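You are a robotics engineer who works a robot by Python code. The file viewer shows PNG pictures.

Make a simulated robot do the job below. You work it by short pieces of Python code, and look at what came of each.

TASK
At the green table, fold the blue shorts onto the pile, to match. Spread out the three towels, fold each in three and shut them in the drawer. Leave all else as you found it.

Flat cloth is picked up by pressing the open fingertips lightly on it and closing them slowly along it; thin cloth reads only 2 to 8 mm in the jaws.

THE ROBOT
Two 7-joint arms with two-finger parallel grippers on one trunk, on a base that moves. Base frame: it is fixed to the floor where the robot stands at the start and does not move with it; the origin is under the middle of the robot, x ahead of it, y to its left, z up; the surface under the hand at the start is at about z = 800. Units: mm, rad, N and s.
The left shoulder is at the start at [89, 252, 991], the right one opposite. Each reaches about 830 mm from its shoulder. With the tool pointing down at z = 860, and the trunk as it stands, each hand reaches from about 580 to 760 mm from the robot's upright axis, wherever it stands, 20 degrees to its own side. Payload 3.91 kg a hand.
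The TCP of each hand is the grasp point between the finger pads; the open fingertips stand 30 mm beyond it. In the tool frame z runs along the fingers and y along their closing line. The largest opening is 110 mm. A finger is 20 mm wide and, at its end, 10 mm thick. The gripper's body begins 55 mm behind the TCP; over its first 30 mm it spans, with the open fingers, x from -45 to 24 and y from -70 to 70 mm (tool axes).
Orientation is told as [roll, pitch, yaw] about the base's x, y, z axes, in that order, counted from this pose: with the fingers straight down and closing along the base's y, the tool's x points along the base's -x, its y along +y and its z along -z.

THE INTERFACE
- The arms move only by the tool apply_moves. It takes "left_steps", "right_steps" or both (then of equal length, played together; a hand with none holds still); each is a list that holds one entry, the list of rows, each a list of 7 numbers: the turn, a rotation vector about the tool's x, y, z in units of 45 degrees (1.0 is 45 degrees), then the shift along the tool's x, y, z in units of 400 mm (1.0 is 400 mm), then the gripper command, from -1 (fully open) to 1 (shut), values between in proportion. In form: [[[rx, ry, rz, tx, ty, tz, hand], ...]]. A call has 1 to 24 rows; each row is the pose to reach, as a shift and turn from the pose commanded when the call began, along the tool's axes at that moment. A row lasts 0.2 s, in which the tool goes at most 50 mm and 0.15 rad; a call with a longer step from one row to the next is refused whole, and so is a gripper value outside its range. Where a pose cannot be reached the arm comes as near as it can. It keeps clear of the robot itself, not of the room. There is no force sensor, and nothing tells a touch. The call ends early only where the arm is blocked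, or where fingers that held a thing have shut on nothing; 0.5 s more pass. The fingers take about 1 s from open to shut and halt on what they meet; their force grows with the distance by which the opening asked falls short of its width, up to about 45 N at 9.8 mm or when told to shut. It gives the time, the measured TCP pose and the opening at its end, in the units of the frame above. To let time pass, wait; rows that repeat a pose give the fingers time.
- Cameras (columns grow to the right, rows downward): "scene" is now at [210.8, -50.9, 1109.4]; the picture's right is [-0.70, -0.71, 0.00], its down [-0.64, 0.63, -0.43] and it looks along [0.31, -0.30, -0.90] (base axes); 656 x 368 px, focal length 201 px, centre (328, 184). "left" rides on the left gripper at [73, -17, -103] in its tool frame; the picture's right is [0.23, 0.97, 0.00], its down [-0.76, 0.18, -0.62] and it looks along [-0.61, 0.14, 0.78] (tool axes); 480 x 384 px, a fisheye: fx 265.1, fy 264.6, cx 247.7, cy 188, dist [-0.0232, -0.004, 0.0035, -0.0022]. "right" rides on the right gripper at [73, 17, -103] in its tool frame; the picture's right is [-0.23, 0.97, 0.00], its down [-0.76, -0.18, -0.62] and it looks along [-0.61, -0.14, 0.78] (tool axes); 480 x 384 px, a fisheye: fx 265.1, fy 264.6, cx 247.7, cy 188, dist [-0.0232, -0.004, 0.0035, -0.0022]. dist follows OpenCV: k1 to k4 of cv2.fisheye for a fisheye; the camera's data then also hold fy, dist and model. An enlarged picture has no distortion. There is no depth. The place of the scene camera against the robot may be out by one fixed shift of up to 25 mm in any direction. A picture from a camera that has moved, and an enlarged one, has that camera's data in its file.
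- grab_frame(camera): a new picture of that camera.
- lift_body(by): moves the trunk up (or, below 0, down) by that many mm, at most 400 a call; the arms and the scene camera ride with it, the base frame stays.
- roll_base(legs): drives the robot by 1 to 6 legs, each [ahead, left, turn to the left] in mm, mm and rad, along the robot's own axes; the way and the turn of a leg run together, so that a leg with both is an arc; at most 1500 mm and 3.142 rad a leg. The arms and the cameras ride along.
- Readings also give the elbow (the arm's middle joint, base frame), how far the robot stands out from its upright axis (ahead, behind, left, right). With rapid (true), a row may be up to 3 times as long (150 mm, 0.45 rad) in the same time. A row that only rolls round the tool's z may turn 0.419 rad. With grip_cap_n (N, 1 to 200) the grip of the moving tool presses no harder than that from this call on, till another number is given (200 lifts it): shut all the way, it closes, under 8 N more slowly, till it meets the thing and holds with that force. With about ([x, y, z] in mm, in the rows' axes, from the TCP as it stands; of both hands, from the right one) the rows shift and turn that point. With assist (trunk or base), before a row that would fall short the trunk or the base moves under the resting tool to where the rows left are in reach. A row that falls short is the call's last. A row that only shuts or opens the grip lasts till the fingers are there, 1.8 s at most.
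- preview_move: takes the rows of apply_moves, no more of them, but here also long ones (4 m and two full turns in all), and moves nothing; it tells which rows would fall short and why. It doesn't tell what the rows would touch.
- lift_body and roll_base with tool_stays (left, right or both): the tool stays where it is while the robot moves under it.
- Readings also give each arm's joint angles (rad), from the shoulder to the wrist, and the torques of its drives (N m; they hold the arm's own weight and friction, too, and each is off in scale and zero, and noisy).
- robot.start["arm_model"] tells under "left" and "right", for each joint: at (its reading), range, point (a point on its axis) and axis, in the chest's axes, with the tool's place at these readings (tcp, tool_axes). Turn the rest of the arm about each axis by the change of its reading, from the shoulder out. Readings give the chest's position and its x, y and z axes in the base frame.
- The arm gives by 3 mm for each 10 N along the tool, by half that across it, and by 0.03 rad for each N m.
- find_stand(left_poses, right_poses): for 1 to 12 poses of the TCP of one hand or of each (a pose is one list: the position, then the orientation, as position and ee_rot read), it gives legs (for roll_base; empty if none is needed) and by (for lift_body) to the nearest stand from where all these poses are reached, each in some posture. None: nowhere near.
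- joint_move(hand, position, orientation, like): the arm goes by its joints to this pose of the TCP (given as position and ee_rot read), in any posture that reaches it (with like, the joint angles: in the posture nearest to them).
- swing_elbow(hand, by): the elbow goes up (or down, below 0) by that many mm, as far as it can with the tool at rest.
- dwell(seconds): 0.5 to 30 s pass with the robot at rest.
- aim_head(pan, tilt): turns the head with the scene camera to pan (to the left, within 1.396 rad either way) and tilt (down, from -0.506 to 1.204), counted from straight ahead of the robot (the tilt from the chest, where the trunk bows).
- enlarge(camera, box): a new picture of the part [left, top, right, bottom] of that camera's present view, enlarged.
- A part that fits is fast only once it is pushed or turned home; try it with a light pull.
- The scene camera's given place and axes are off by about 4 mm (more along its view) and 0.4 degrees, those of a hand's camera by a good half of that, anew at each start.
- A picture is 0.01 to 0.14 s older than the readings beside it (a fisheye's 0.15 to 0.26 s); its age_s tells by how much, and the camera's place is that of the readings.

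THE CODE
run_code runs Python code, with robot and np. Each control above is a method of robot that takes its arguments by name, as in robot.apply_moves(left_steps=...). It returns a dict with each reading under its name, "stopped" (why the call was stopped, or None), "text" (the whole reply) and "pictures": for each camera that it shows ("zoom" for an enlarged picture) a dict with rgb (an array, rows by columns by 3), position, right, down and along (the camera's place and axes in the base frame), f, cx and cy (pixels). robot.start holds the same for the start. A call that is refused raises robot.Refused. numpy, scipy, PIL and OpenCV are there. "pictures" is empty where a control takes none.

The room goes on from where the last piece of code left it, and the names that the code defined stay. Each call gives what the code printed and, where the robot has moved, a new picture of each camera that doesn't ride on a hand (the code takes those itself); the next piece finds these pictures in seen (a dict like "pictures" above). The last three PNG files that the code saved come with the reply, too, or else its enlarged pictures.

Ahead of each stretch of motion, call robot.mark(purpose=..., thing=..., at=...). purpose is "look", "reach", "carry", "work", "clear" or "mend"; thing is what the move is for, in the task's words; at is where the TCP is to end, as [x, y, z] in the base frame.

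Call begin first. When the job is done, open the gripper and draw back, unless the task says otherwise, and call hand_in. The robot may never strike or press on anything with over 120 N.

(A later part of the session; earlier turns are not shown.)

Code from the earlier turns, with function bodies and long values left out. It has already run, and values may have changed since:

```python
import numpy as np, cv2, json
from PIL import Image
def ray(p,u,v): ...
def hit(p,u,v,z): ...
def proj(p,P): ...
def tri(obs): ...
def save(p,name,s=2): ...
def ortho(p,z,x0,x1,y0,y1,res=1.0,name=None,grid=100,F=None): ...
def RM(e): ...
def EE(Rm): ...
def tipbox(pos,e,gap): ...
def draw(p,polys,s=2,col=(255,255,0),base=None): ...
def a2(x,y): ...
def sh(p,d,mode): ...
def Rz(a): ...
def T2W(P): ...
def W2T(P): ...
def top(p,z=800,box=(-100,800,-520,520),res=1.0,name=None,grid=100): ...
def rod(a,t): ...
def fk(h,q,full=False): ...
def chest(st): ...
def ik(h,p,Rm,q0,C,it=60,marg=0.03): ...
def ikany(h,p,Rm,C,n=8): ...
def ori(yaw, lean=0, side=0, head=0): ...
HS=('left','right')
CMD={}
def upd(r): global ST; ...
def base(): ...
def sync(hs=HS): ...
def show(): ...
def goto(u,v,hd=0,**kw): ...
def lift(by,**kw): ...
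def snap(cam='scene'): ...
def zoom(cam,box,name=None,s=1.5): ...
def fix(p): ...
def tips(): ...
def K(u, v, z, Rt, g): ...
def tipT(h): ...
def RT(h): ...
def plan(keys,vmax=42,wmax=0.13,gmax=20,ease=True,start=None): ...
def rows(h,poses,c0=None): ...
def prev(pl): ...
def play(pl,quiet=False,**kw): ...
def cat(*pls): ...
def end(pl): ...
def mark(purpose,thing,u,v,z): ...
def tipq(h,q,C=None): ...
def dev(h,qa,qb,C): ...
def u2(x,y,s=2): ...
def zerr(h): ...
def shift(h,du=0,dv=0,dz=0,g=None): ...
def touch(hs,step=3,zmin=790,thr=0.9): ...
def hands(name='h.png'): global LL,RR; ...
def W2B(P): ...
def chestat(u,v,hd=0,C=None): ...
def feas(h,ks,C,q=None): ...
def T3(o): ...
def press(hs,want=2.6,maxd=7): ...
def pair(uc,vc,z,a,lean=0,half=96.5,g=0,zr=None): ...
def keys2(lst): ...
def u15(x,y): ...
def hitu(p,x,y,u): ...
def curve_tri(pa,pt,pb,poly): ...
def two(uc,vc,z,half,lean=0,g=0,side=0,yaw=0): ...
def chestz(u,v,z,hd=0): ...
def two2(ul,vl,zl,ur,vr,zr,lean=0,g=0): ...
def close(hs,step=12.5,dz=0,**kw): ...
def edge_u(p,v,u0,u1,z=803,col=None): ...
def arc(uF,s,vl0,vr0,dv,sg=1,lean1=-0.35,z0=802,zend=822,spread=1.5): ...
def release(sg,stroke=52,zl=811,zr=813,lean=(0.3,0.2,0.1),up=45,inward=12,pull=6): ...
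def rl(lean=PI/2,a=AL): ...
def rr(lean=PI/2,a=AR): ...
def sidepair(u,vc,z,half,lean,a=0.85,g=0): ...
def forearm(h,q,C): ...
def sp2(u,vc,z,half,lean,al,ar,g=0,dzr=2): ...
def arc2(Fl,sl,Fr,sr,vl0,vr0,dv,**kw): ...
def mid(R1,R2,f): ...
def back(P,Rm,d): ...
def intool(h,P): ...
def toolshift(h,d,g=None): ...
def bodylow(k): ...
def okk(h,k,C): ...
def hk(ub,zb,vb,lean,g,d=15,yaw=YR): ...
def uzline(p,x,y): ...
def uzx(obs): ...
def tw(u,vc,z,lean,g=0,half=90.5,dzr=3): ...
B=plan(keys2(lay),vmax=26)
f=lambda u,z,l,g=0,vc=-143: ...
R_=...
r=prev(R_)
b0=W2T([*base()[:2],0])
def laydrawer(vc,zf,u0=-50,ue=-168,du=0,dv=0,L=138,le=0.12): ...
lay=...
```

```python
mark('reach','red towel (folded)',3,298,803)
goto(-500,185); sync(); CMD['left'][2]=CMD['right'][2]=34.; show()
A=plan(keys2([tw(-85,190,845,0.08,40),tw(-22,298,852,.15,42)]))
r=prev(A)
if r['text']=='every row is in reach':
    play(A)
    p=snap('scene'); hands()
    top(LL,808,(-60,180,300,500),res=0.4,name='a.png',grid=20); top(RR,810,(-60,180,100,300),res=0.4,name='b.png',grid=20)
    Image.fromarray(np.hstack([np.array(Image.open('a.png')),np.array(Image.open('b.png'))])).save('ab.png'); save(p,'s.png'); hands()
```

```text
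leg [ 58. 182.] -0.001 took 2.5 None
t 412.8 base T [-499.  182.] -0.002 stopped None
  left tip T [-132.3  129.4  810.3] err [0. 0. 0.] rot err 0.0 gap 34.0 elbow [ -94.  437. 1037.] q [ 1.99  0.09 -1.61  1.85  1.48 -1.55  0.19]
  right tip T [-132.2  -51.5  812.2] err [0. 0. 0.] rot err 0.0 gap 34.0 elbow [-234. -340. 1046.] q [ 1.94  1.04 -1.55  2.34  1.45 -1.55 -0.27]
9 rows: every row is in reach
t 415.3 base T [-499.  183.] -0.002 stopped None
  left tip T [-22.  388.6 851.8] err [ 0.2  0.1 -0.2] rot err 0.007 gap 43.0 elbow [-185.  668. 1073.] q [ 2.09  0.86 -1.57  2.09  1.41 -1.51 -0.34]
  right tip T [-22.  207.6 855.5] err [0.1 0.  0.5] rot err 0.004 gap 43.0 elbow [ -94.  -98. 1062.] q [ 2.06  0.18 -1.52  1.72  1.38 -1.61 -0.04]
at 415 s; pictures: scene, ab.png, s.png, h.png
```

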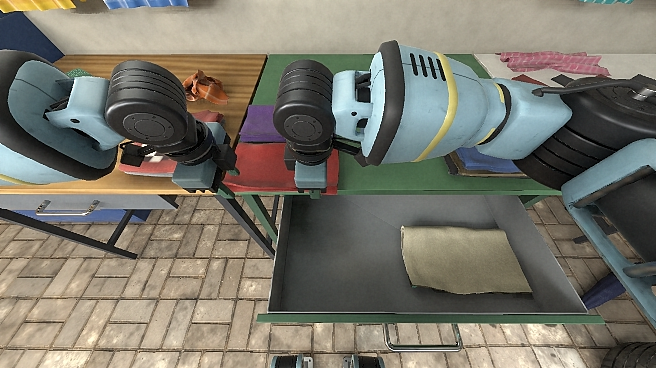

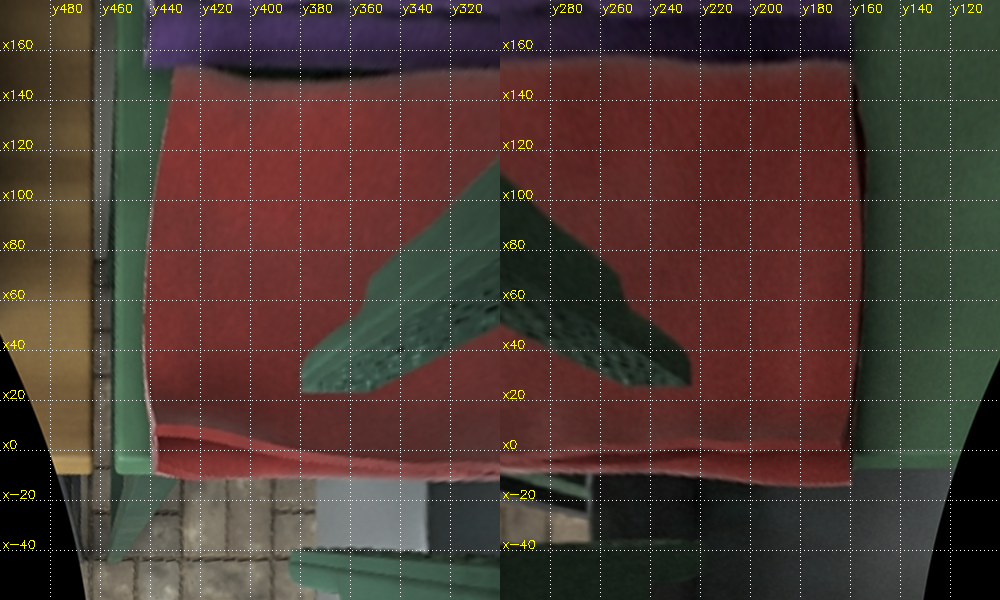

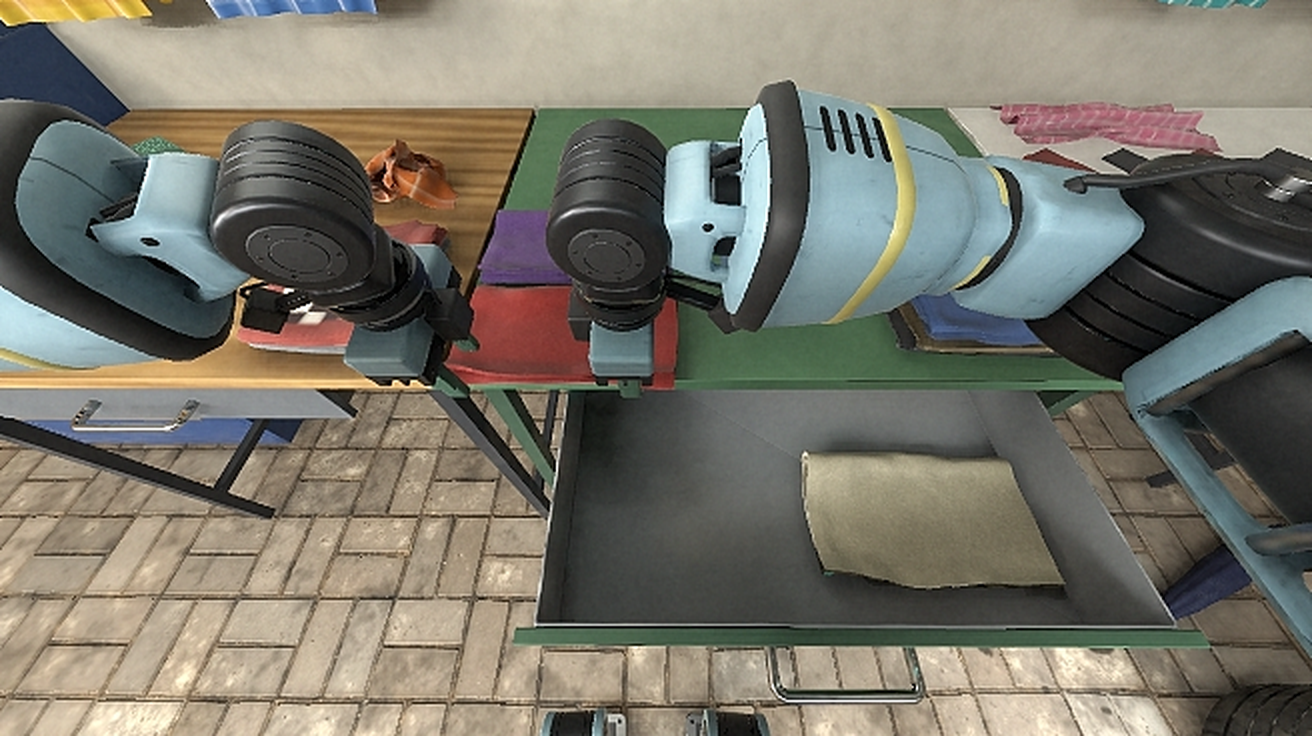

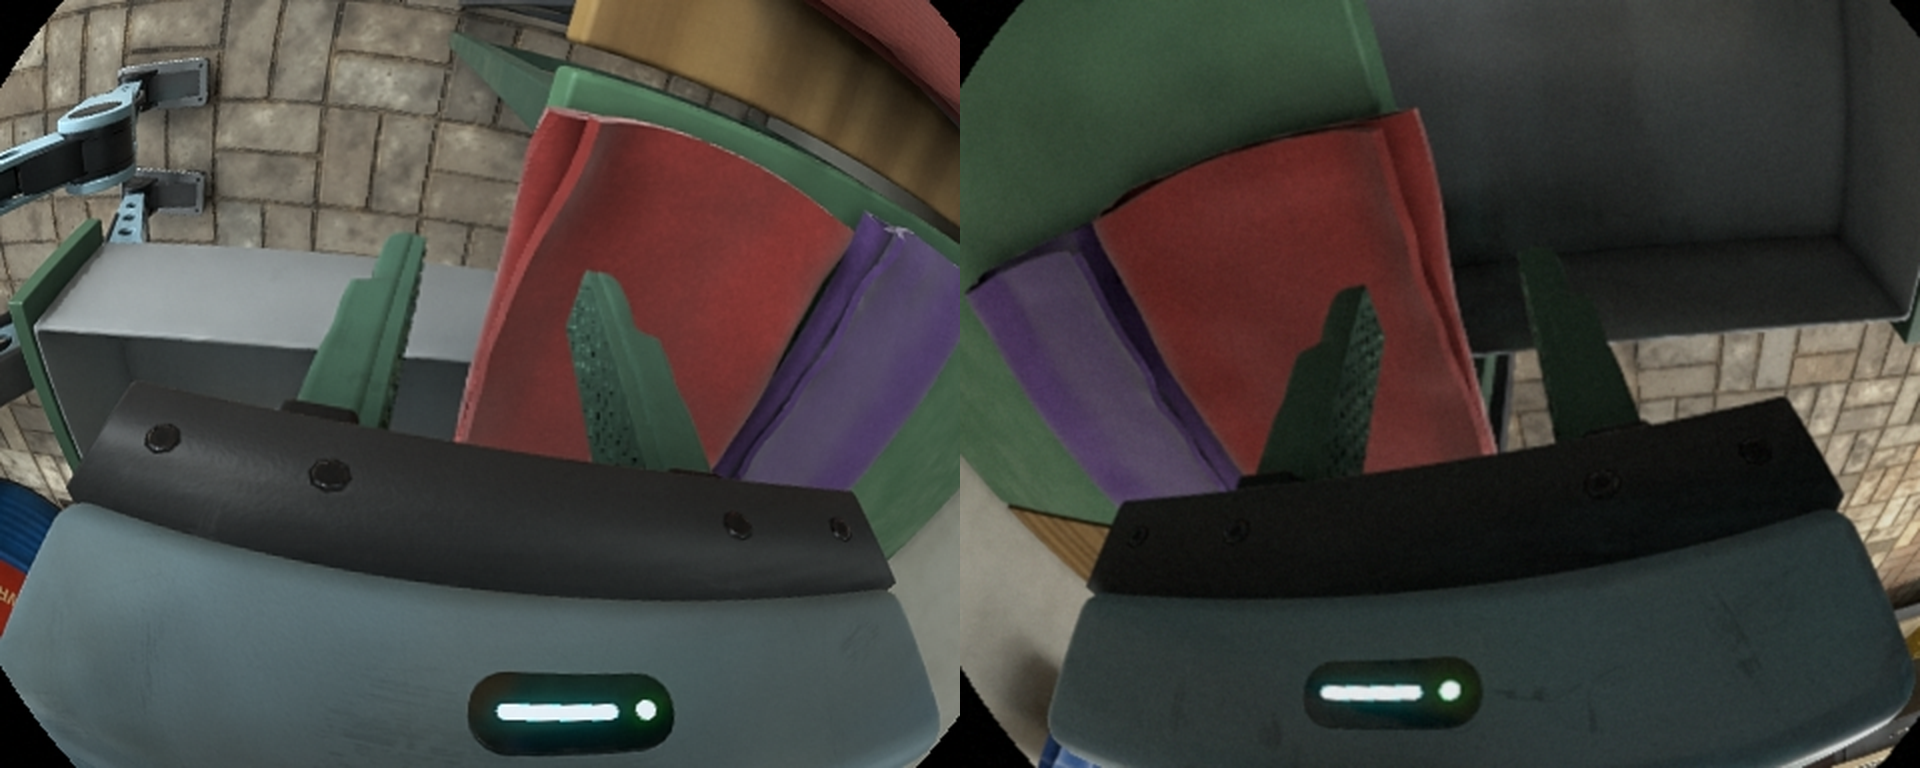

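```python
pl=plan(keys2([two2(2,387,826,3,209,828,0.1,42),two2(5,387,803.5,6,209,805.5,0.1,42)]),vmax=18)
play(pl); press(HS,2.0); hands('h0.png'); close(HS,step=11,dz=1.0)
p=snap('scene'); z1=zoom('scene',[200,130,360,220],'z.png',1.5); hands()
```

```text
t 416.6 base T [-499.  183.] -0.002 stopped None
  left tip T [  5.  387.2 804.2] err [-0.   0.2  0.6] rot err 0.003 gap 43.0 elbow [-172.  652. 1050.] q [ 2.    0.79 -1.6   1.92  1.37 -1.45 -0.43]
  right tip T [  6.  209.  806.4] err [-0.2 -0.1  0.8] rot err 0.006 gap 43.0 elbow [ -96.  -90. 1033.] q [ 1.98  0.16 -1.56  1.56  1.33 -1.54 -0.16]
press {'left': (np.float64(802.1), np.float64(0.9)), 'right': (np.float64(804.3), np.float64(1.2))}
press {'left': (np.float64(801.0), np.float64(1.1)), 'right': (np.float64(804.3), np.float64(1.3))}
t 420.0 base T [-499.  183.] -0.002 stopped None
  left tip T [  5.2 386.2 806.3] err [-0.  -0.7  4.2] rot err 0.009 gap 7.0 elbow [-173.  653. 1050.] q [ 2.    0.8  -1.6   1.93  1.36 -1.45 -0.42]
  right tip T [  5.7 209.3 807.2] err [-0.3  0.3  1.9] rot err 0.004 gap 9.5 elbow [ -95.  -88. 1033.] q [ 1.98  0.15 -1.56  1.56  1.34 -1.54 -0.16]
at 420 s; pictures: scene, h0.png, z.png, h.png
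```

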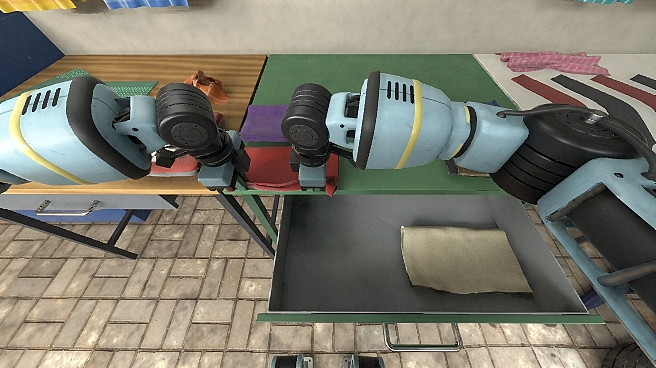

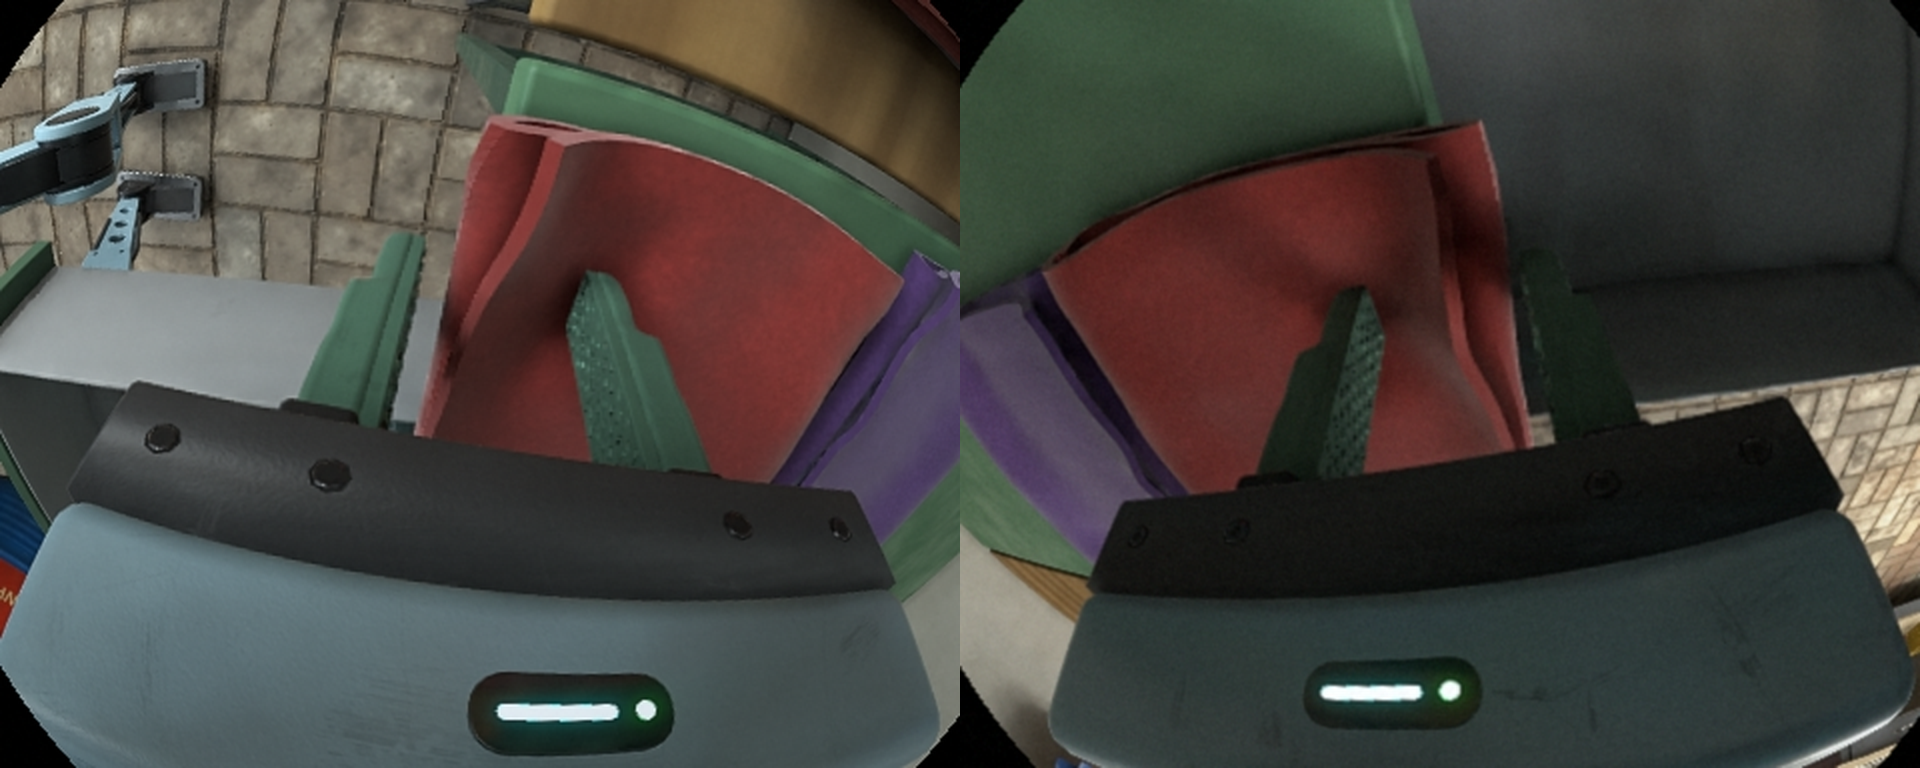

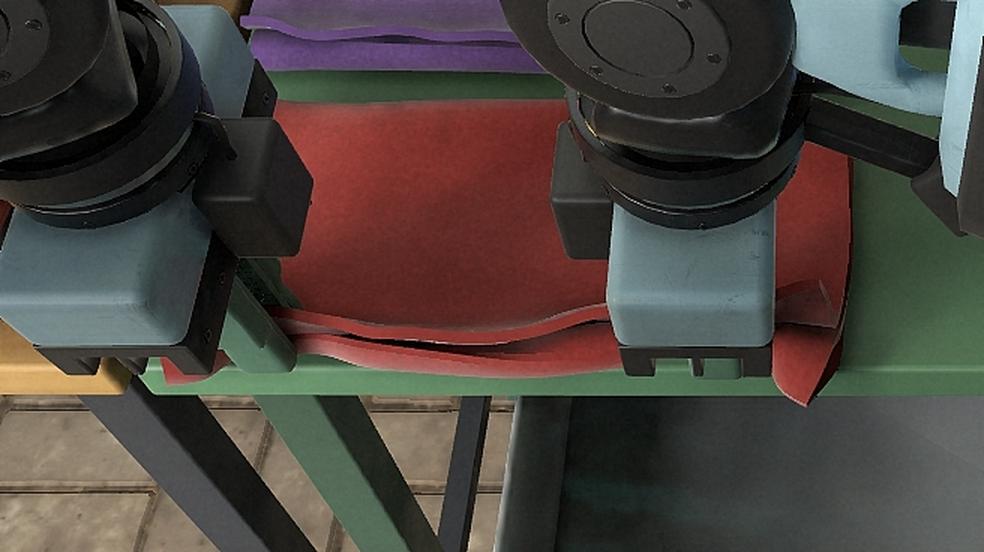

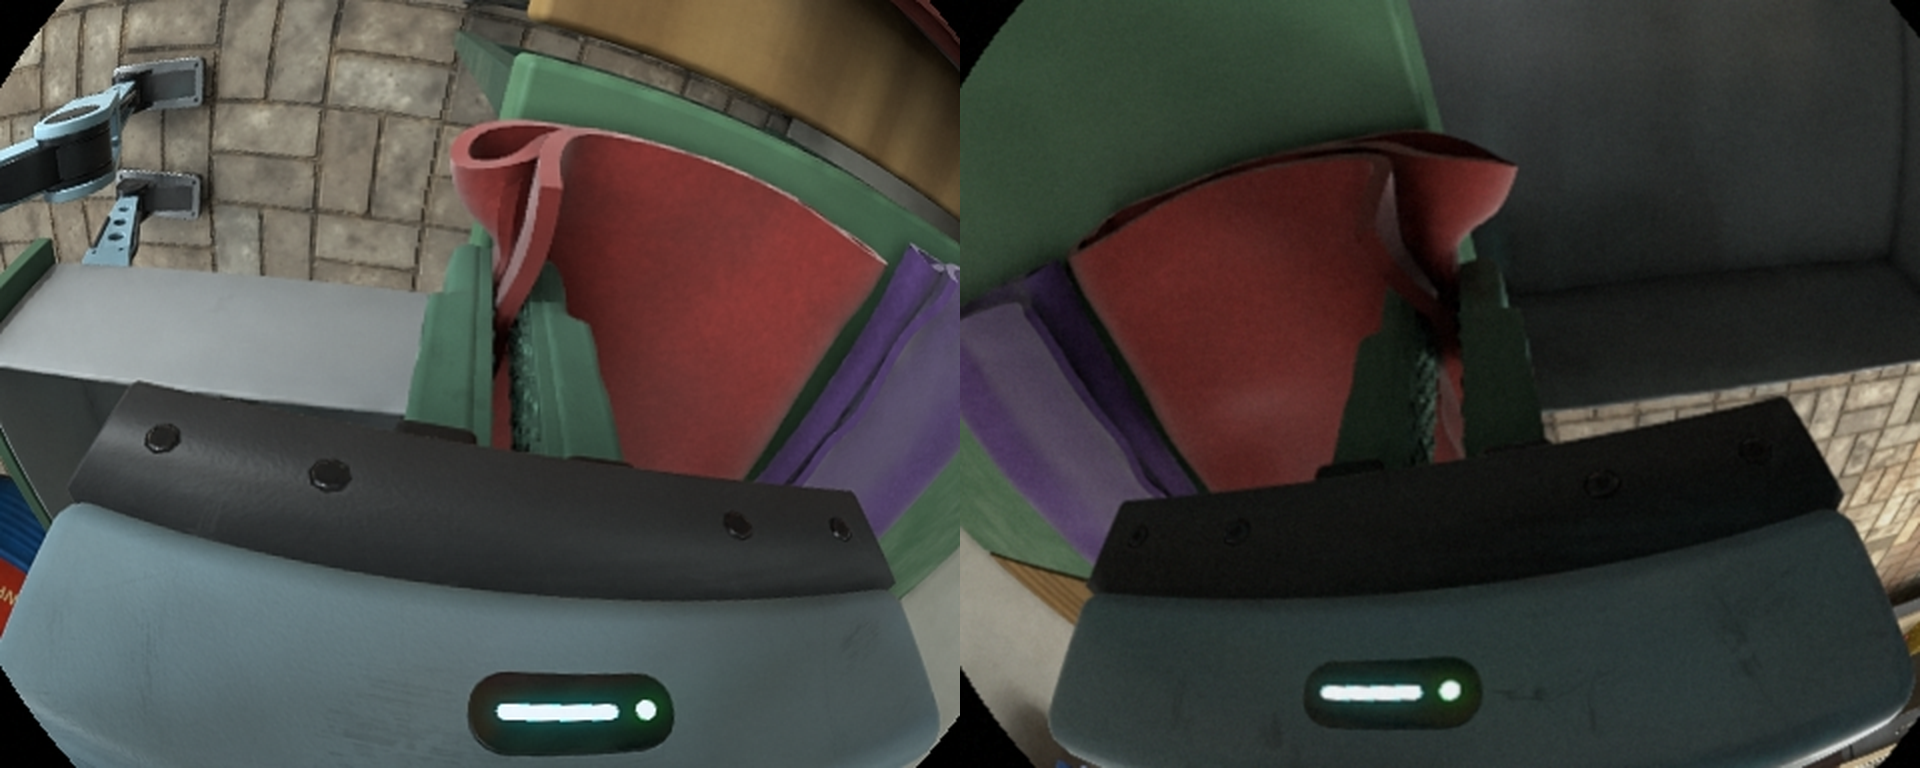

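```python
mark('carry','red towel (into the drawer)',-168,142,692)
A=plan(keys2([tw(2,298,835,0.12,half=89.5),tw(-10,296,905,0.14,half=90),tw(-32,268,958,0.12,half=90),tw(-48,190,955,0.1,half=90),tw(-50,143,915,0.1,half=90)]),vmax=28)
r=prev(A)
if r['text']=='every row is in reach':
    play(A)
    p=snap('scene'); save(p,'s.png'); hands()
```

```text
13 rows: every row is in reach
t 423.1 base T [-499.  183.] -0.002 stopped None
  left tip T [-50.  232.1 914.8] err [ 0.1 -0.8 -0.2] rot err 0.006 gap 6.5 elbow [-109.  539. 1114.] q [ 2.22  0.4  -1.52  1.94  1.6  -1.62 -0.03]
  right tip T [-50.2  52.8 917.5] err [-0.3 -0.3 -0.6] rot err 0.005 gap 9.2 elbow [-144. -246. 1096.] q [ 2.15  0.65 -1.44  2.08  1.58 -1.67 -0.15]
at 424 s; pictures: scene, s.png, h.png
```

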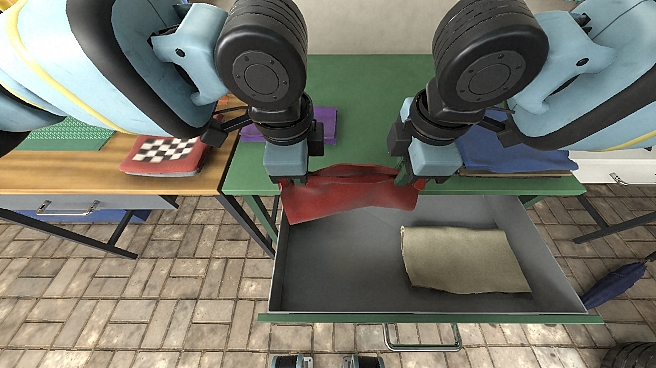

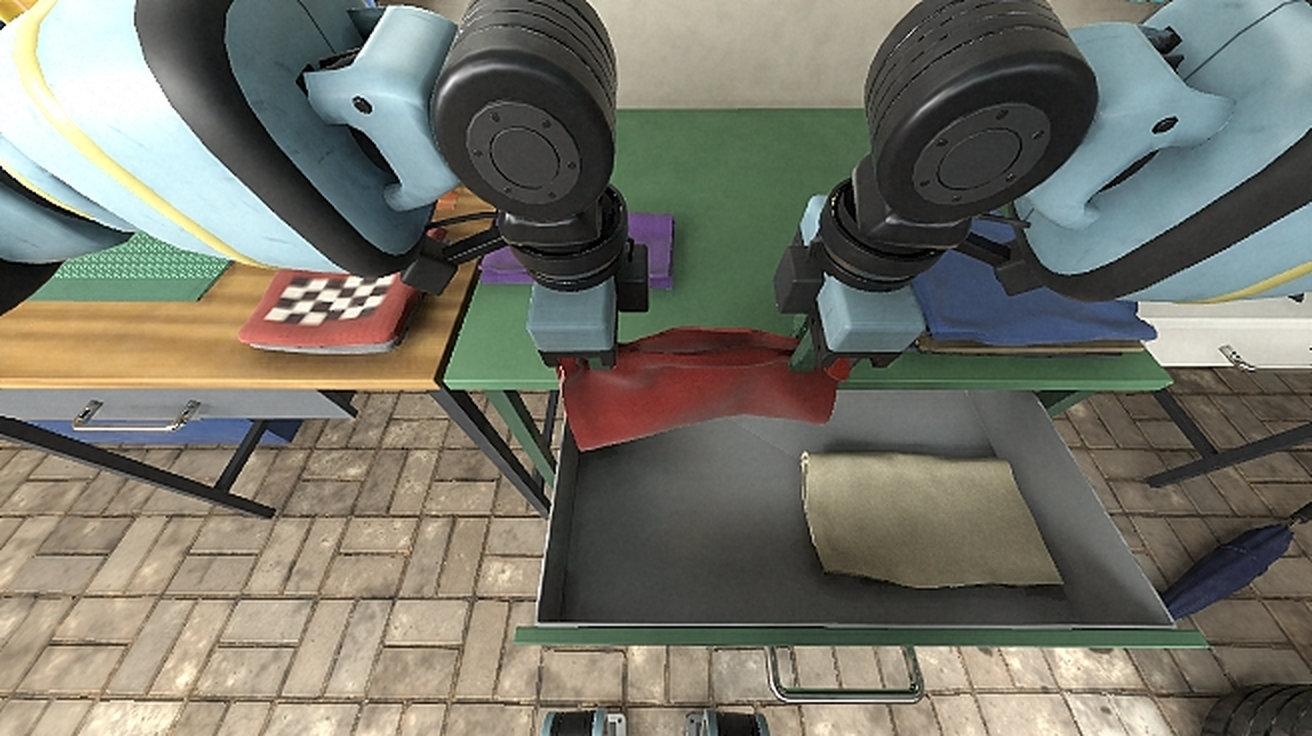

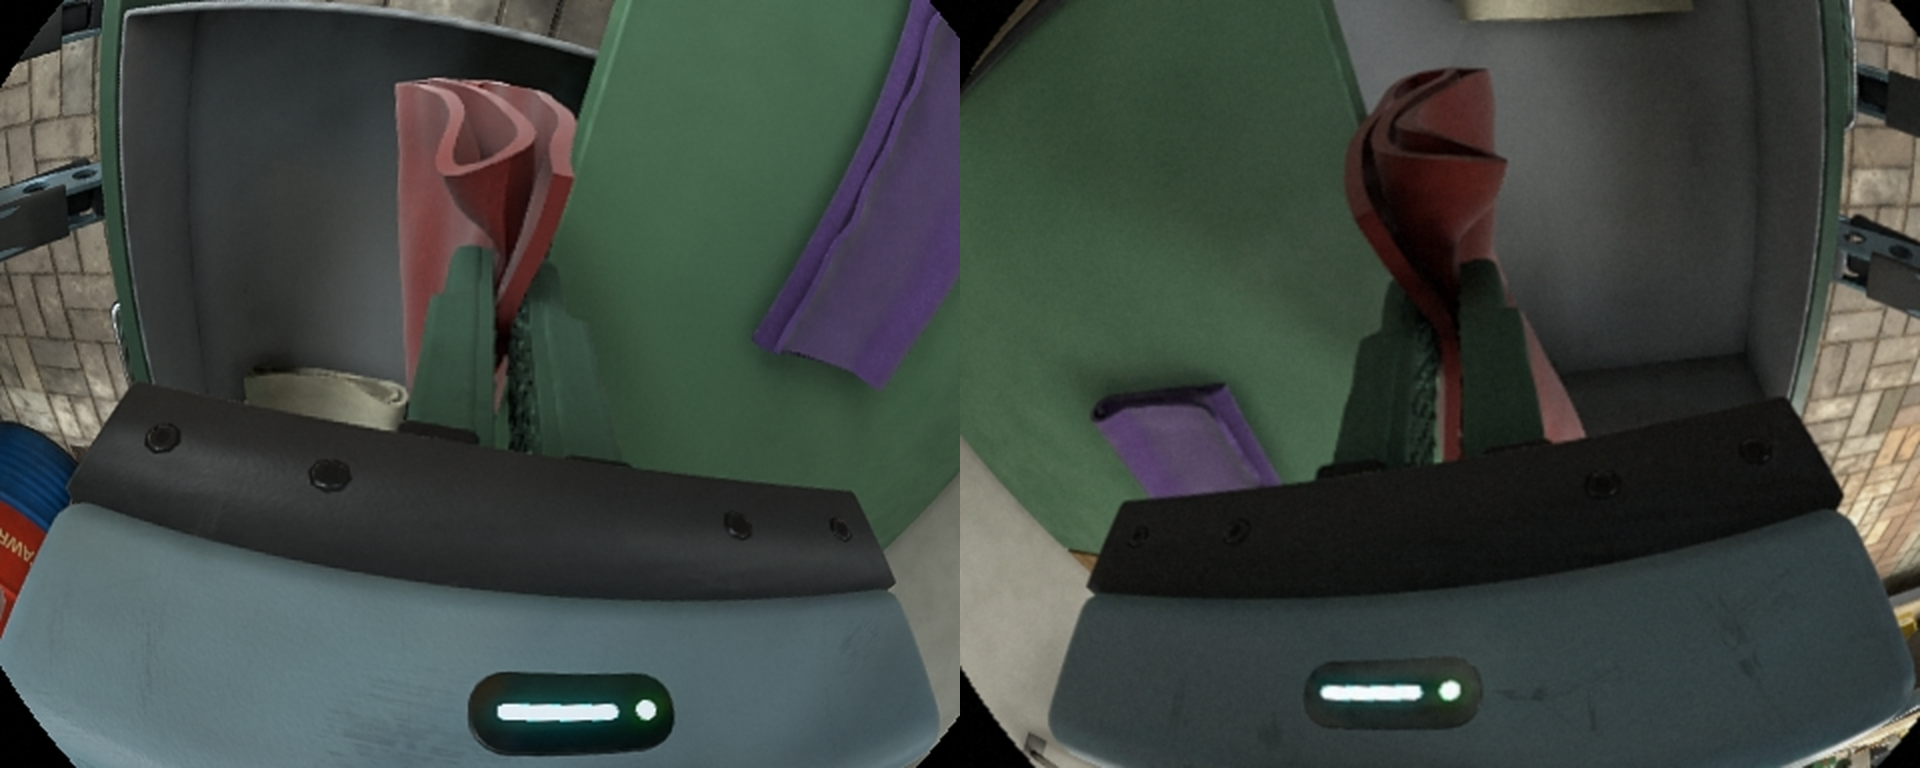

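```python
p=snap('scene'); hands(); z1=zoom('scene',[255,150,455,275],'z.png',1.5)
for uu in (-90,-75,-60,-45): print(uu,hitu(p,*u2(581,450),uu),hitu(p,*u2(720,419),uu),hitu(p,*u2(826,423),uu),'| L',hitu(LL,*u2(398,85),uu),'R',hitu(RR,*u2(1488-960,70),uu))
print('wall top scene',[W2T(hit(p,*u2(x,y),762)).round(0) for x,y in [(566,400),(540,622)]],'L cam',[W2T(hit(LL,*u2(x,y),762)).round(0) for x,y in [(300,10),(500,30)]])
print('cream left end',[W2T(hit(p,*u2(x,y),680)).round(0) for x,y in [(803,455),(803,500),(823,572)]],[W2T(hit(RR,*u2(x-960,y),680)).round(0) for x,y in [(1465,20),(1690,10)]])
```

```text
-90 [-90. 265. 797.] [-90. 122. 871.] [-90.  19. 863.] | L [-90. 275. 838.] R [ -90.  -34. 1175.]
-75 [-75. 272. 760.] [-75. 117. 842.] [-75.   5. 833.] | L [ -75.  323. 1142.] R [-75. -11. 950.]
-60 [-60. 279. 724.] [-60. 111. 812.] [-60. -10. 802.] | L [ -60.  370. 1447.] R [-60.  13. 726.]
-45 [-45. 287. 688.] [-45. 106. 782.] [-45. -24. 772.] | L [ -45.  417. 1752.] R [-45.  36. 502.]
wall top scene [array([ -7., 298., 762.]), array([-249.,  293.,  762.])] L cam [array([-152.,  300.,  762.]), array([-49., 303., 762.])]
cream left end [array([-49., -23., 680.]), array([-111.,  -10.,  680.]), array([-196.,  -17.,  680.])] [array([-50., -21., 680.]), array([-201.,  -11.,  680.])]
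at 427 s; pictures: h.png, z.png
```

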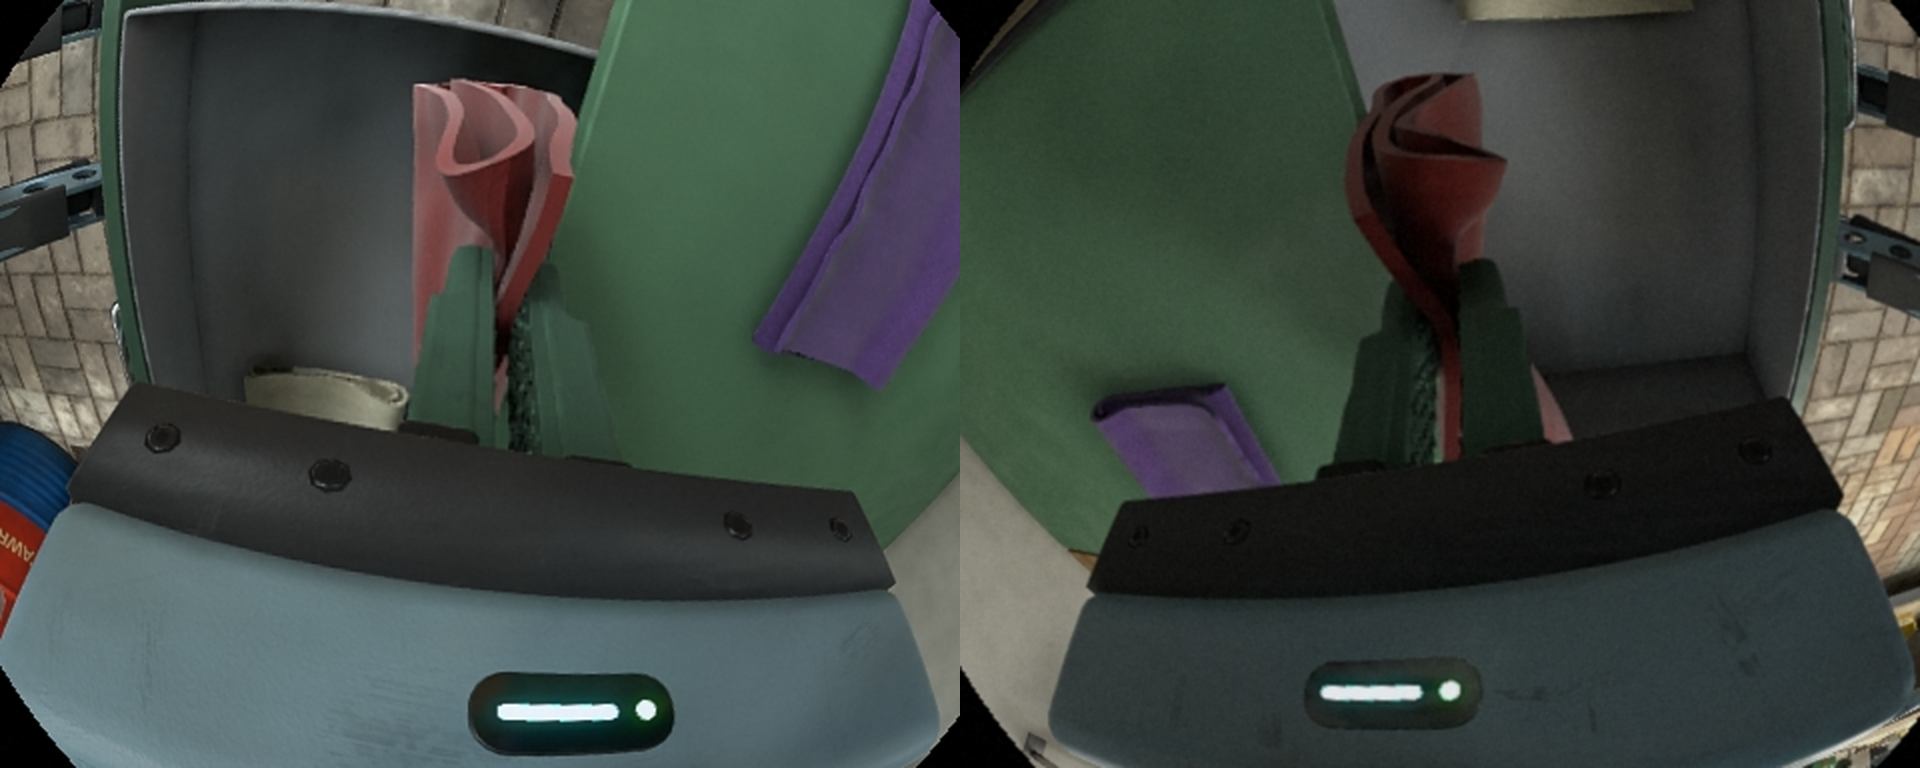

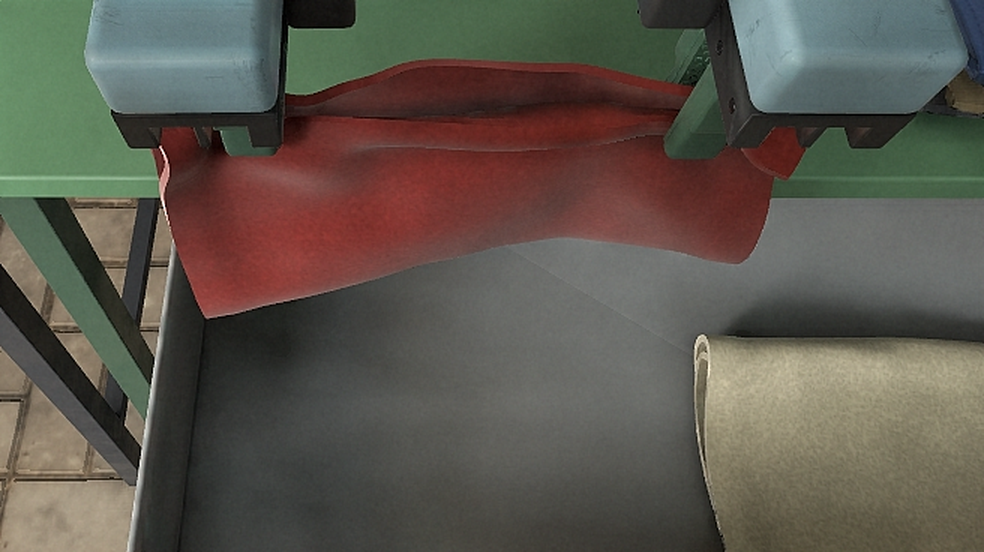

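```python
f=lambda u,z,l,g=0,vc=144,half=91.5: tw(u,vc,z,l,g,half,dzr=2)
B=plan(keys2([f(-38,850,0.2),f(-36,812,0.25),f(-52,798,0.26),f(-88,788,0.26),f(-124,762,0.24),f(-152,724,0.18),f(-168,693,0.1)]),vmax=24)
r=prev(B)
if r['text']=='every row is in reach':
    play(B)
    p=snap('scene'); save(p,'s.png'); z1=zoom('scene',[240,190,440,320],'z.png',1.5); hands()
```

```text
14 rows: every row is in reach
t 430.4 base T [-499.  183.] -0.002 stopped None
  left tip T [-167.   234.8  694.1] err [ 0.8 -0.7  1. ] rot err 0.007 gap 6.2 elbow [-120.  528.  980.] q [ 1.83  0.36 -1.89  2.17  1.01 -1.43  0.34]
  right tip T [-167.    53.6  695.5] err [0.8 1.  0.4] rot err 0.007 gap 9.0 elbow [-170. -250.  966.] q [ 1.72  0.66 -1.8   2.32  0.92 -1.47  0.16]
at 430 s; pictures: scene, s.png, z.png, h.png
```

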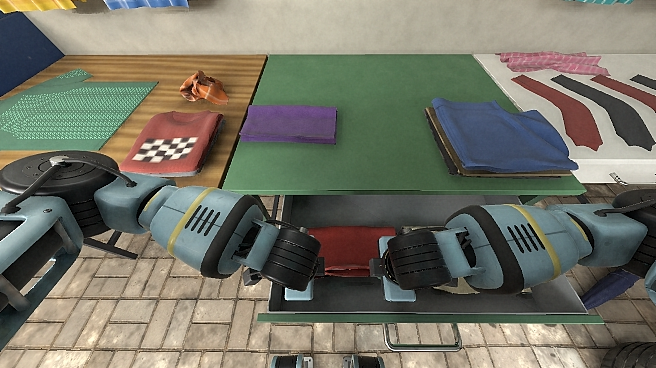

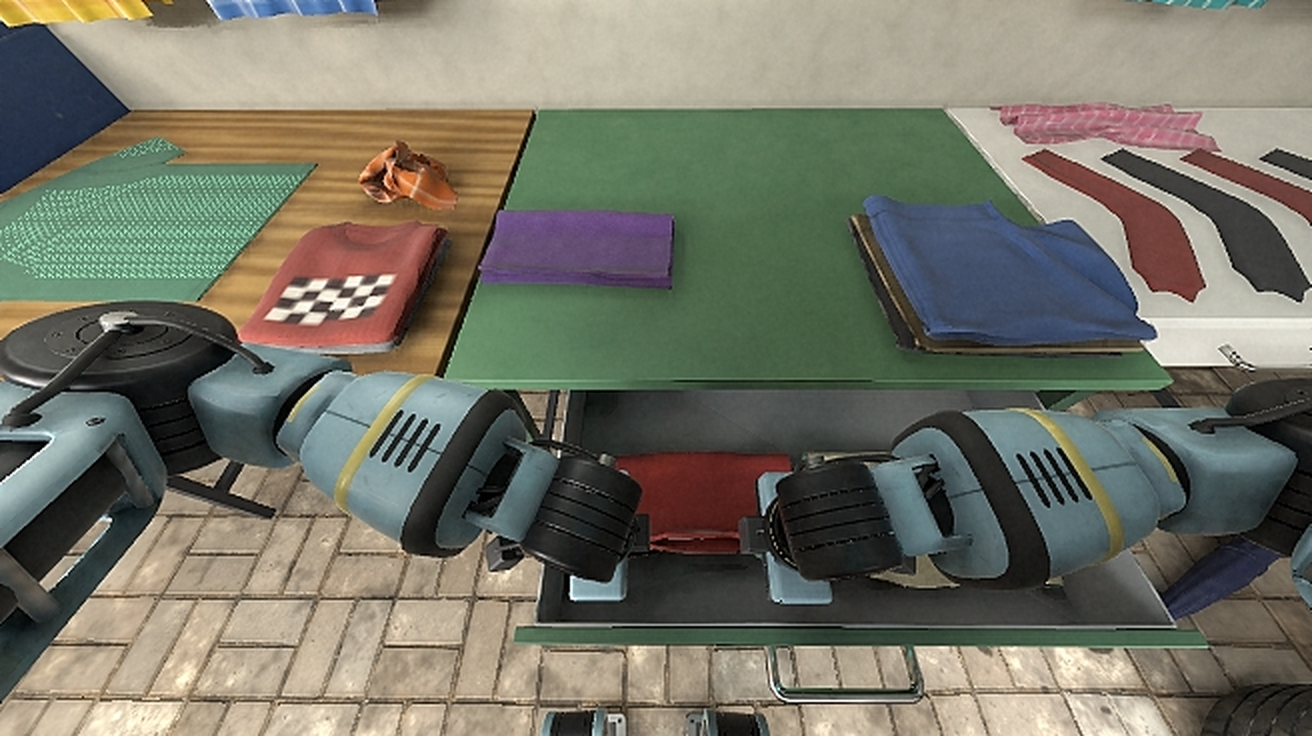

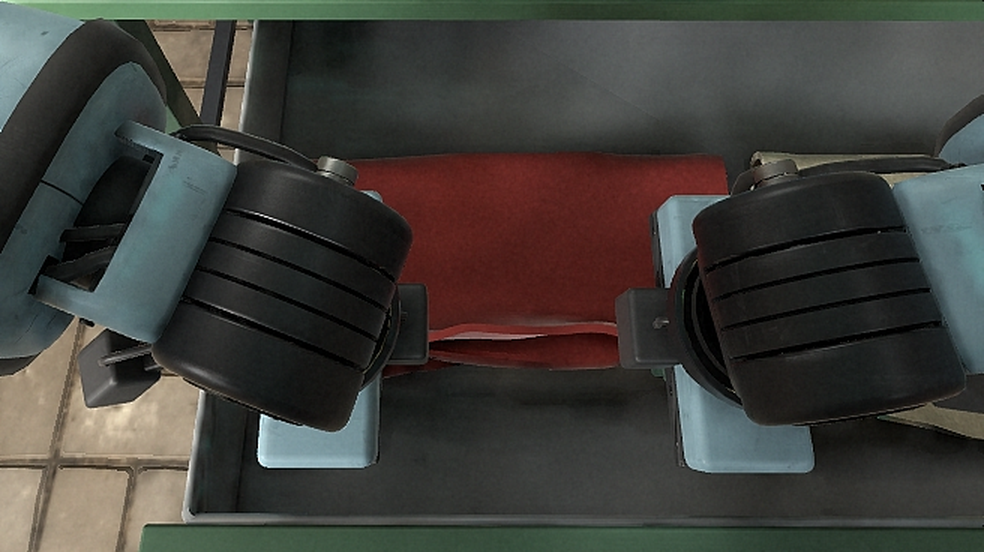

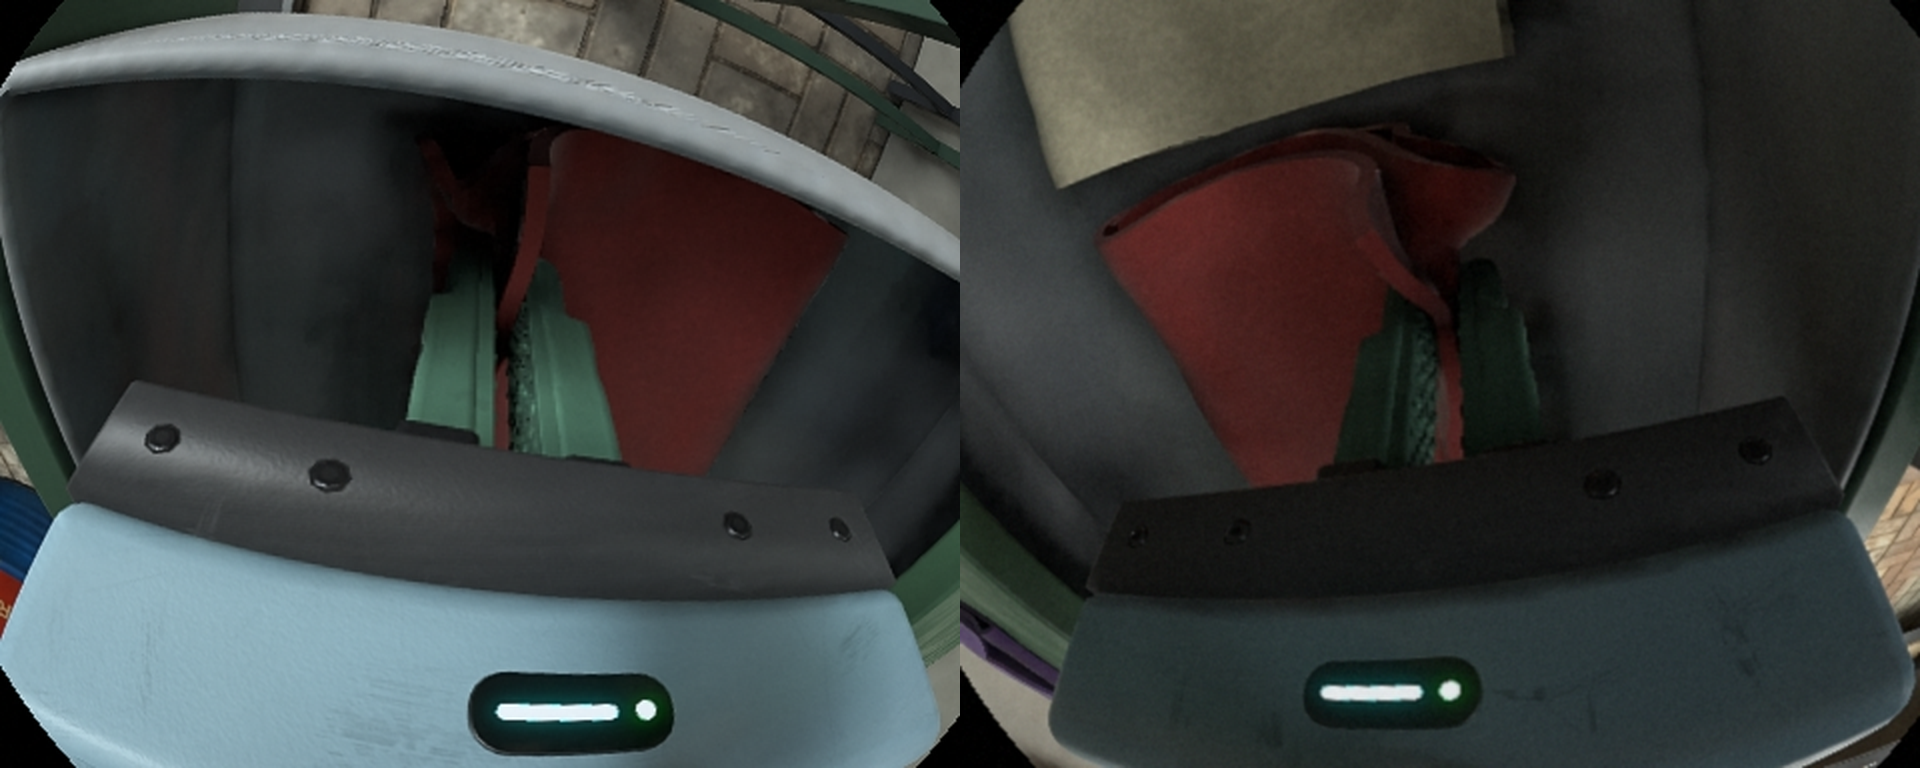

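```python
def bright(z,name,s=1.5,g=0.5):
    im=(255*(z['rgb']/255.)**g).astype(np.uint8); Image.fromarray(im).resize((int(im.shape[1]*s),int(im.shape[0]*s)),Image.LANCZOS).save(name)
zl=zoom('left',[180,40,310,170]); bright(zl,'a.png')
zr=zoom('right',[170,40,300,170]); bright(zr,'b.png')
```

```text
at 430 s; pictures: a.png, b.png
```

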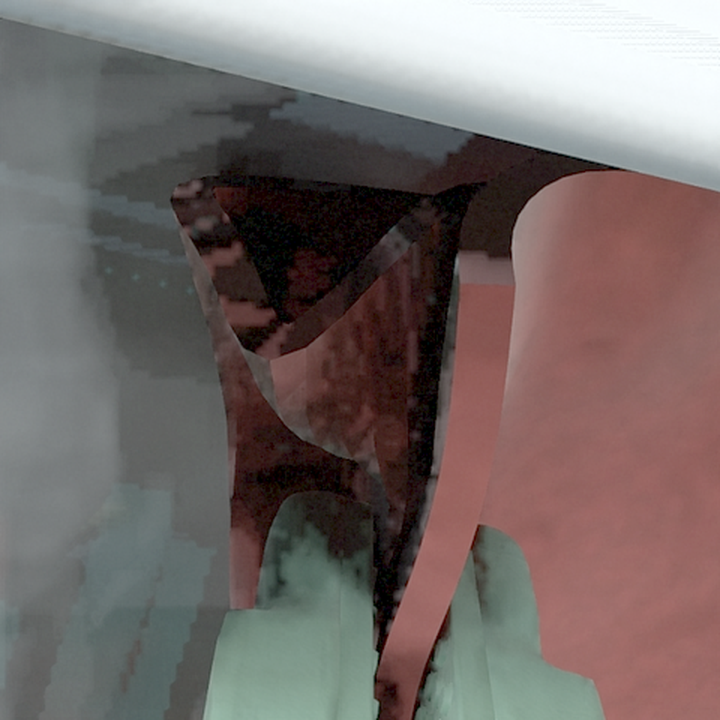

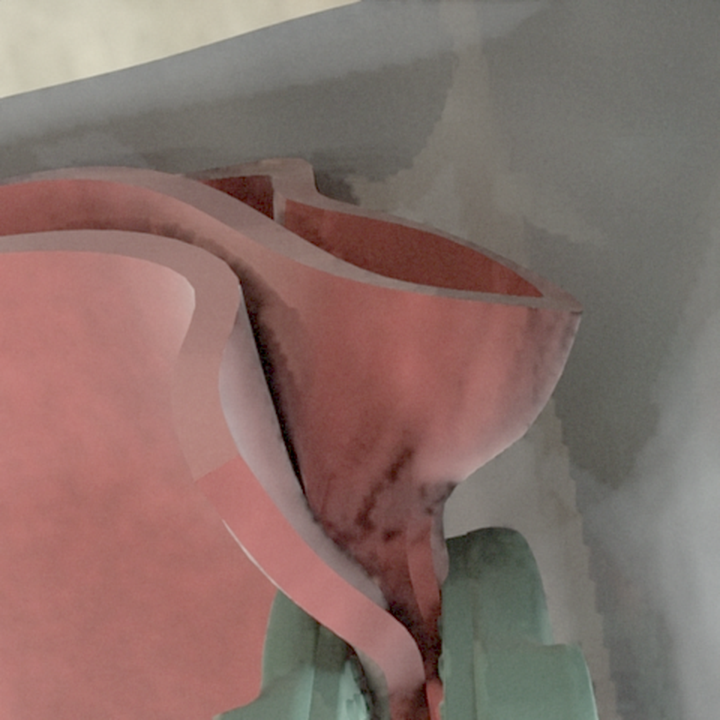

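```python
mark('clear','red towel',-185,144,815)
R_=plan(keys2([f(-176,692,0.03),f(-179,691,0.0,9),f(-184,690,-0.03,26),f(-204,690,-0.07,24),f(-204,725,-0.07,24),f(-185,815,-0.04,34)]),vmax=20,wmax=0.1,gmax=14)
r=prev(R_)
if r['text']=='every row is in reach':
    play(R_)
    p=snap('scene'); save(p,'s.png'); hands()
    top(LL,682,(-260,0,120,320),res=0.4,name='a.png',grid=20); top(RR,684,(-260,0,-60,140),res=0.4,name='b.png',grid=20)
    Image.fromarray(np.hstack([np.array(Image.open('a.png')),np.array(Image.open('b.png'))])).save('ab.png'); save(p,'s.png'); hands()
```

```text
12 rows: every row is in reach
t 433.5 base T [-499.  183.] -0.002 stopped None
  left tip T [-184.9  235.8  815.2] err [0.2 0.4 0.2] rot err 0.005 gap 35.0 elbow [-110.  538. 1044.] q [ 2.01  0.4  -1.64  2.28  1.47 -1.54  0.31]
  right tip T [-184.9   52.5  817.2] err [ 0.2 -0.   0.2] rot err 0.004 gap 32.2 elbow [-154. -256. 1034.] q [ 1.95  0.68 -1.57  2.43  1.45 -1.59  0.17]
at 434 s; pictures: scene, ab.png, s.png, h.png
```

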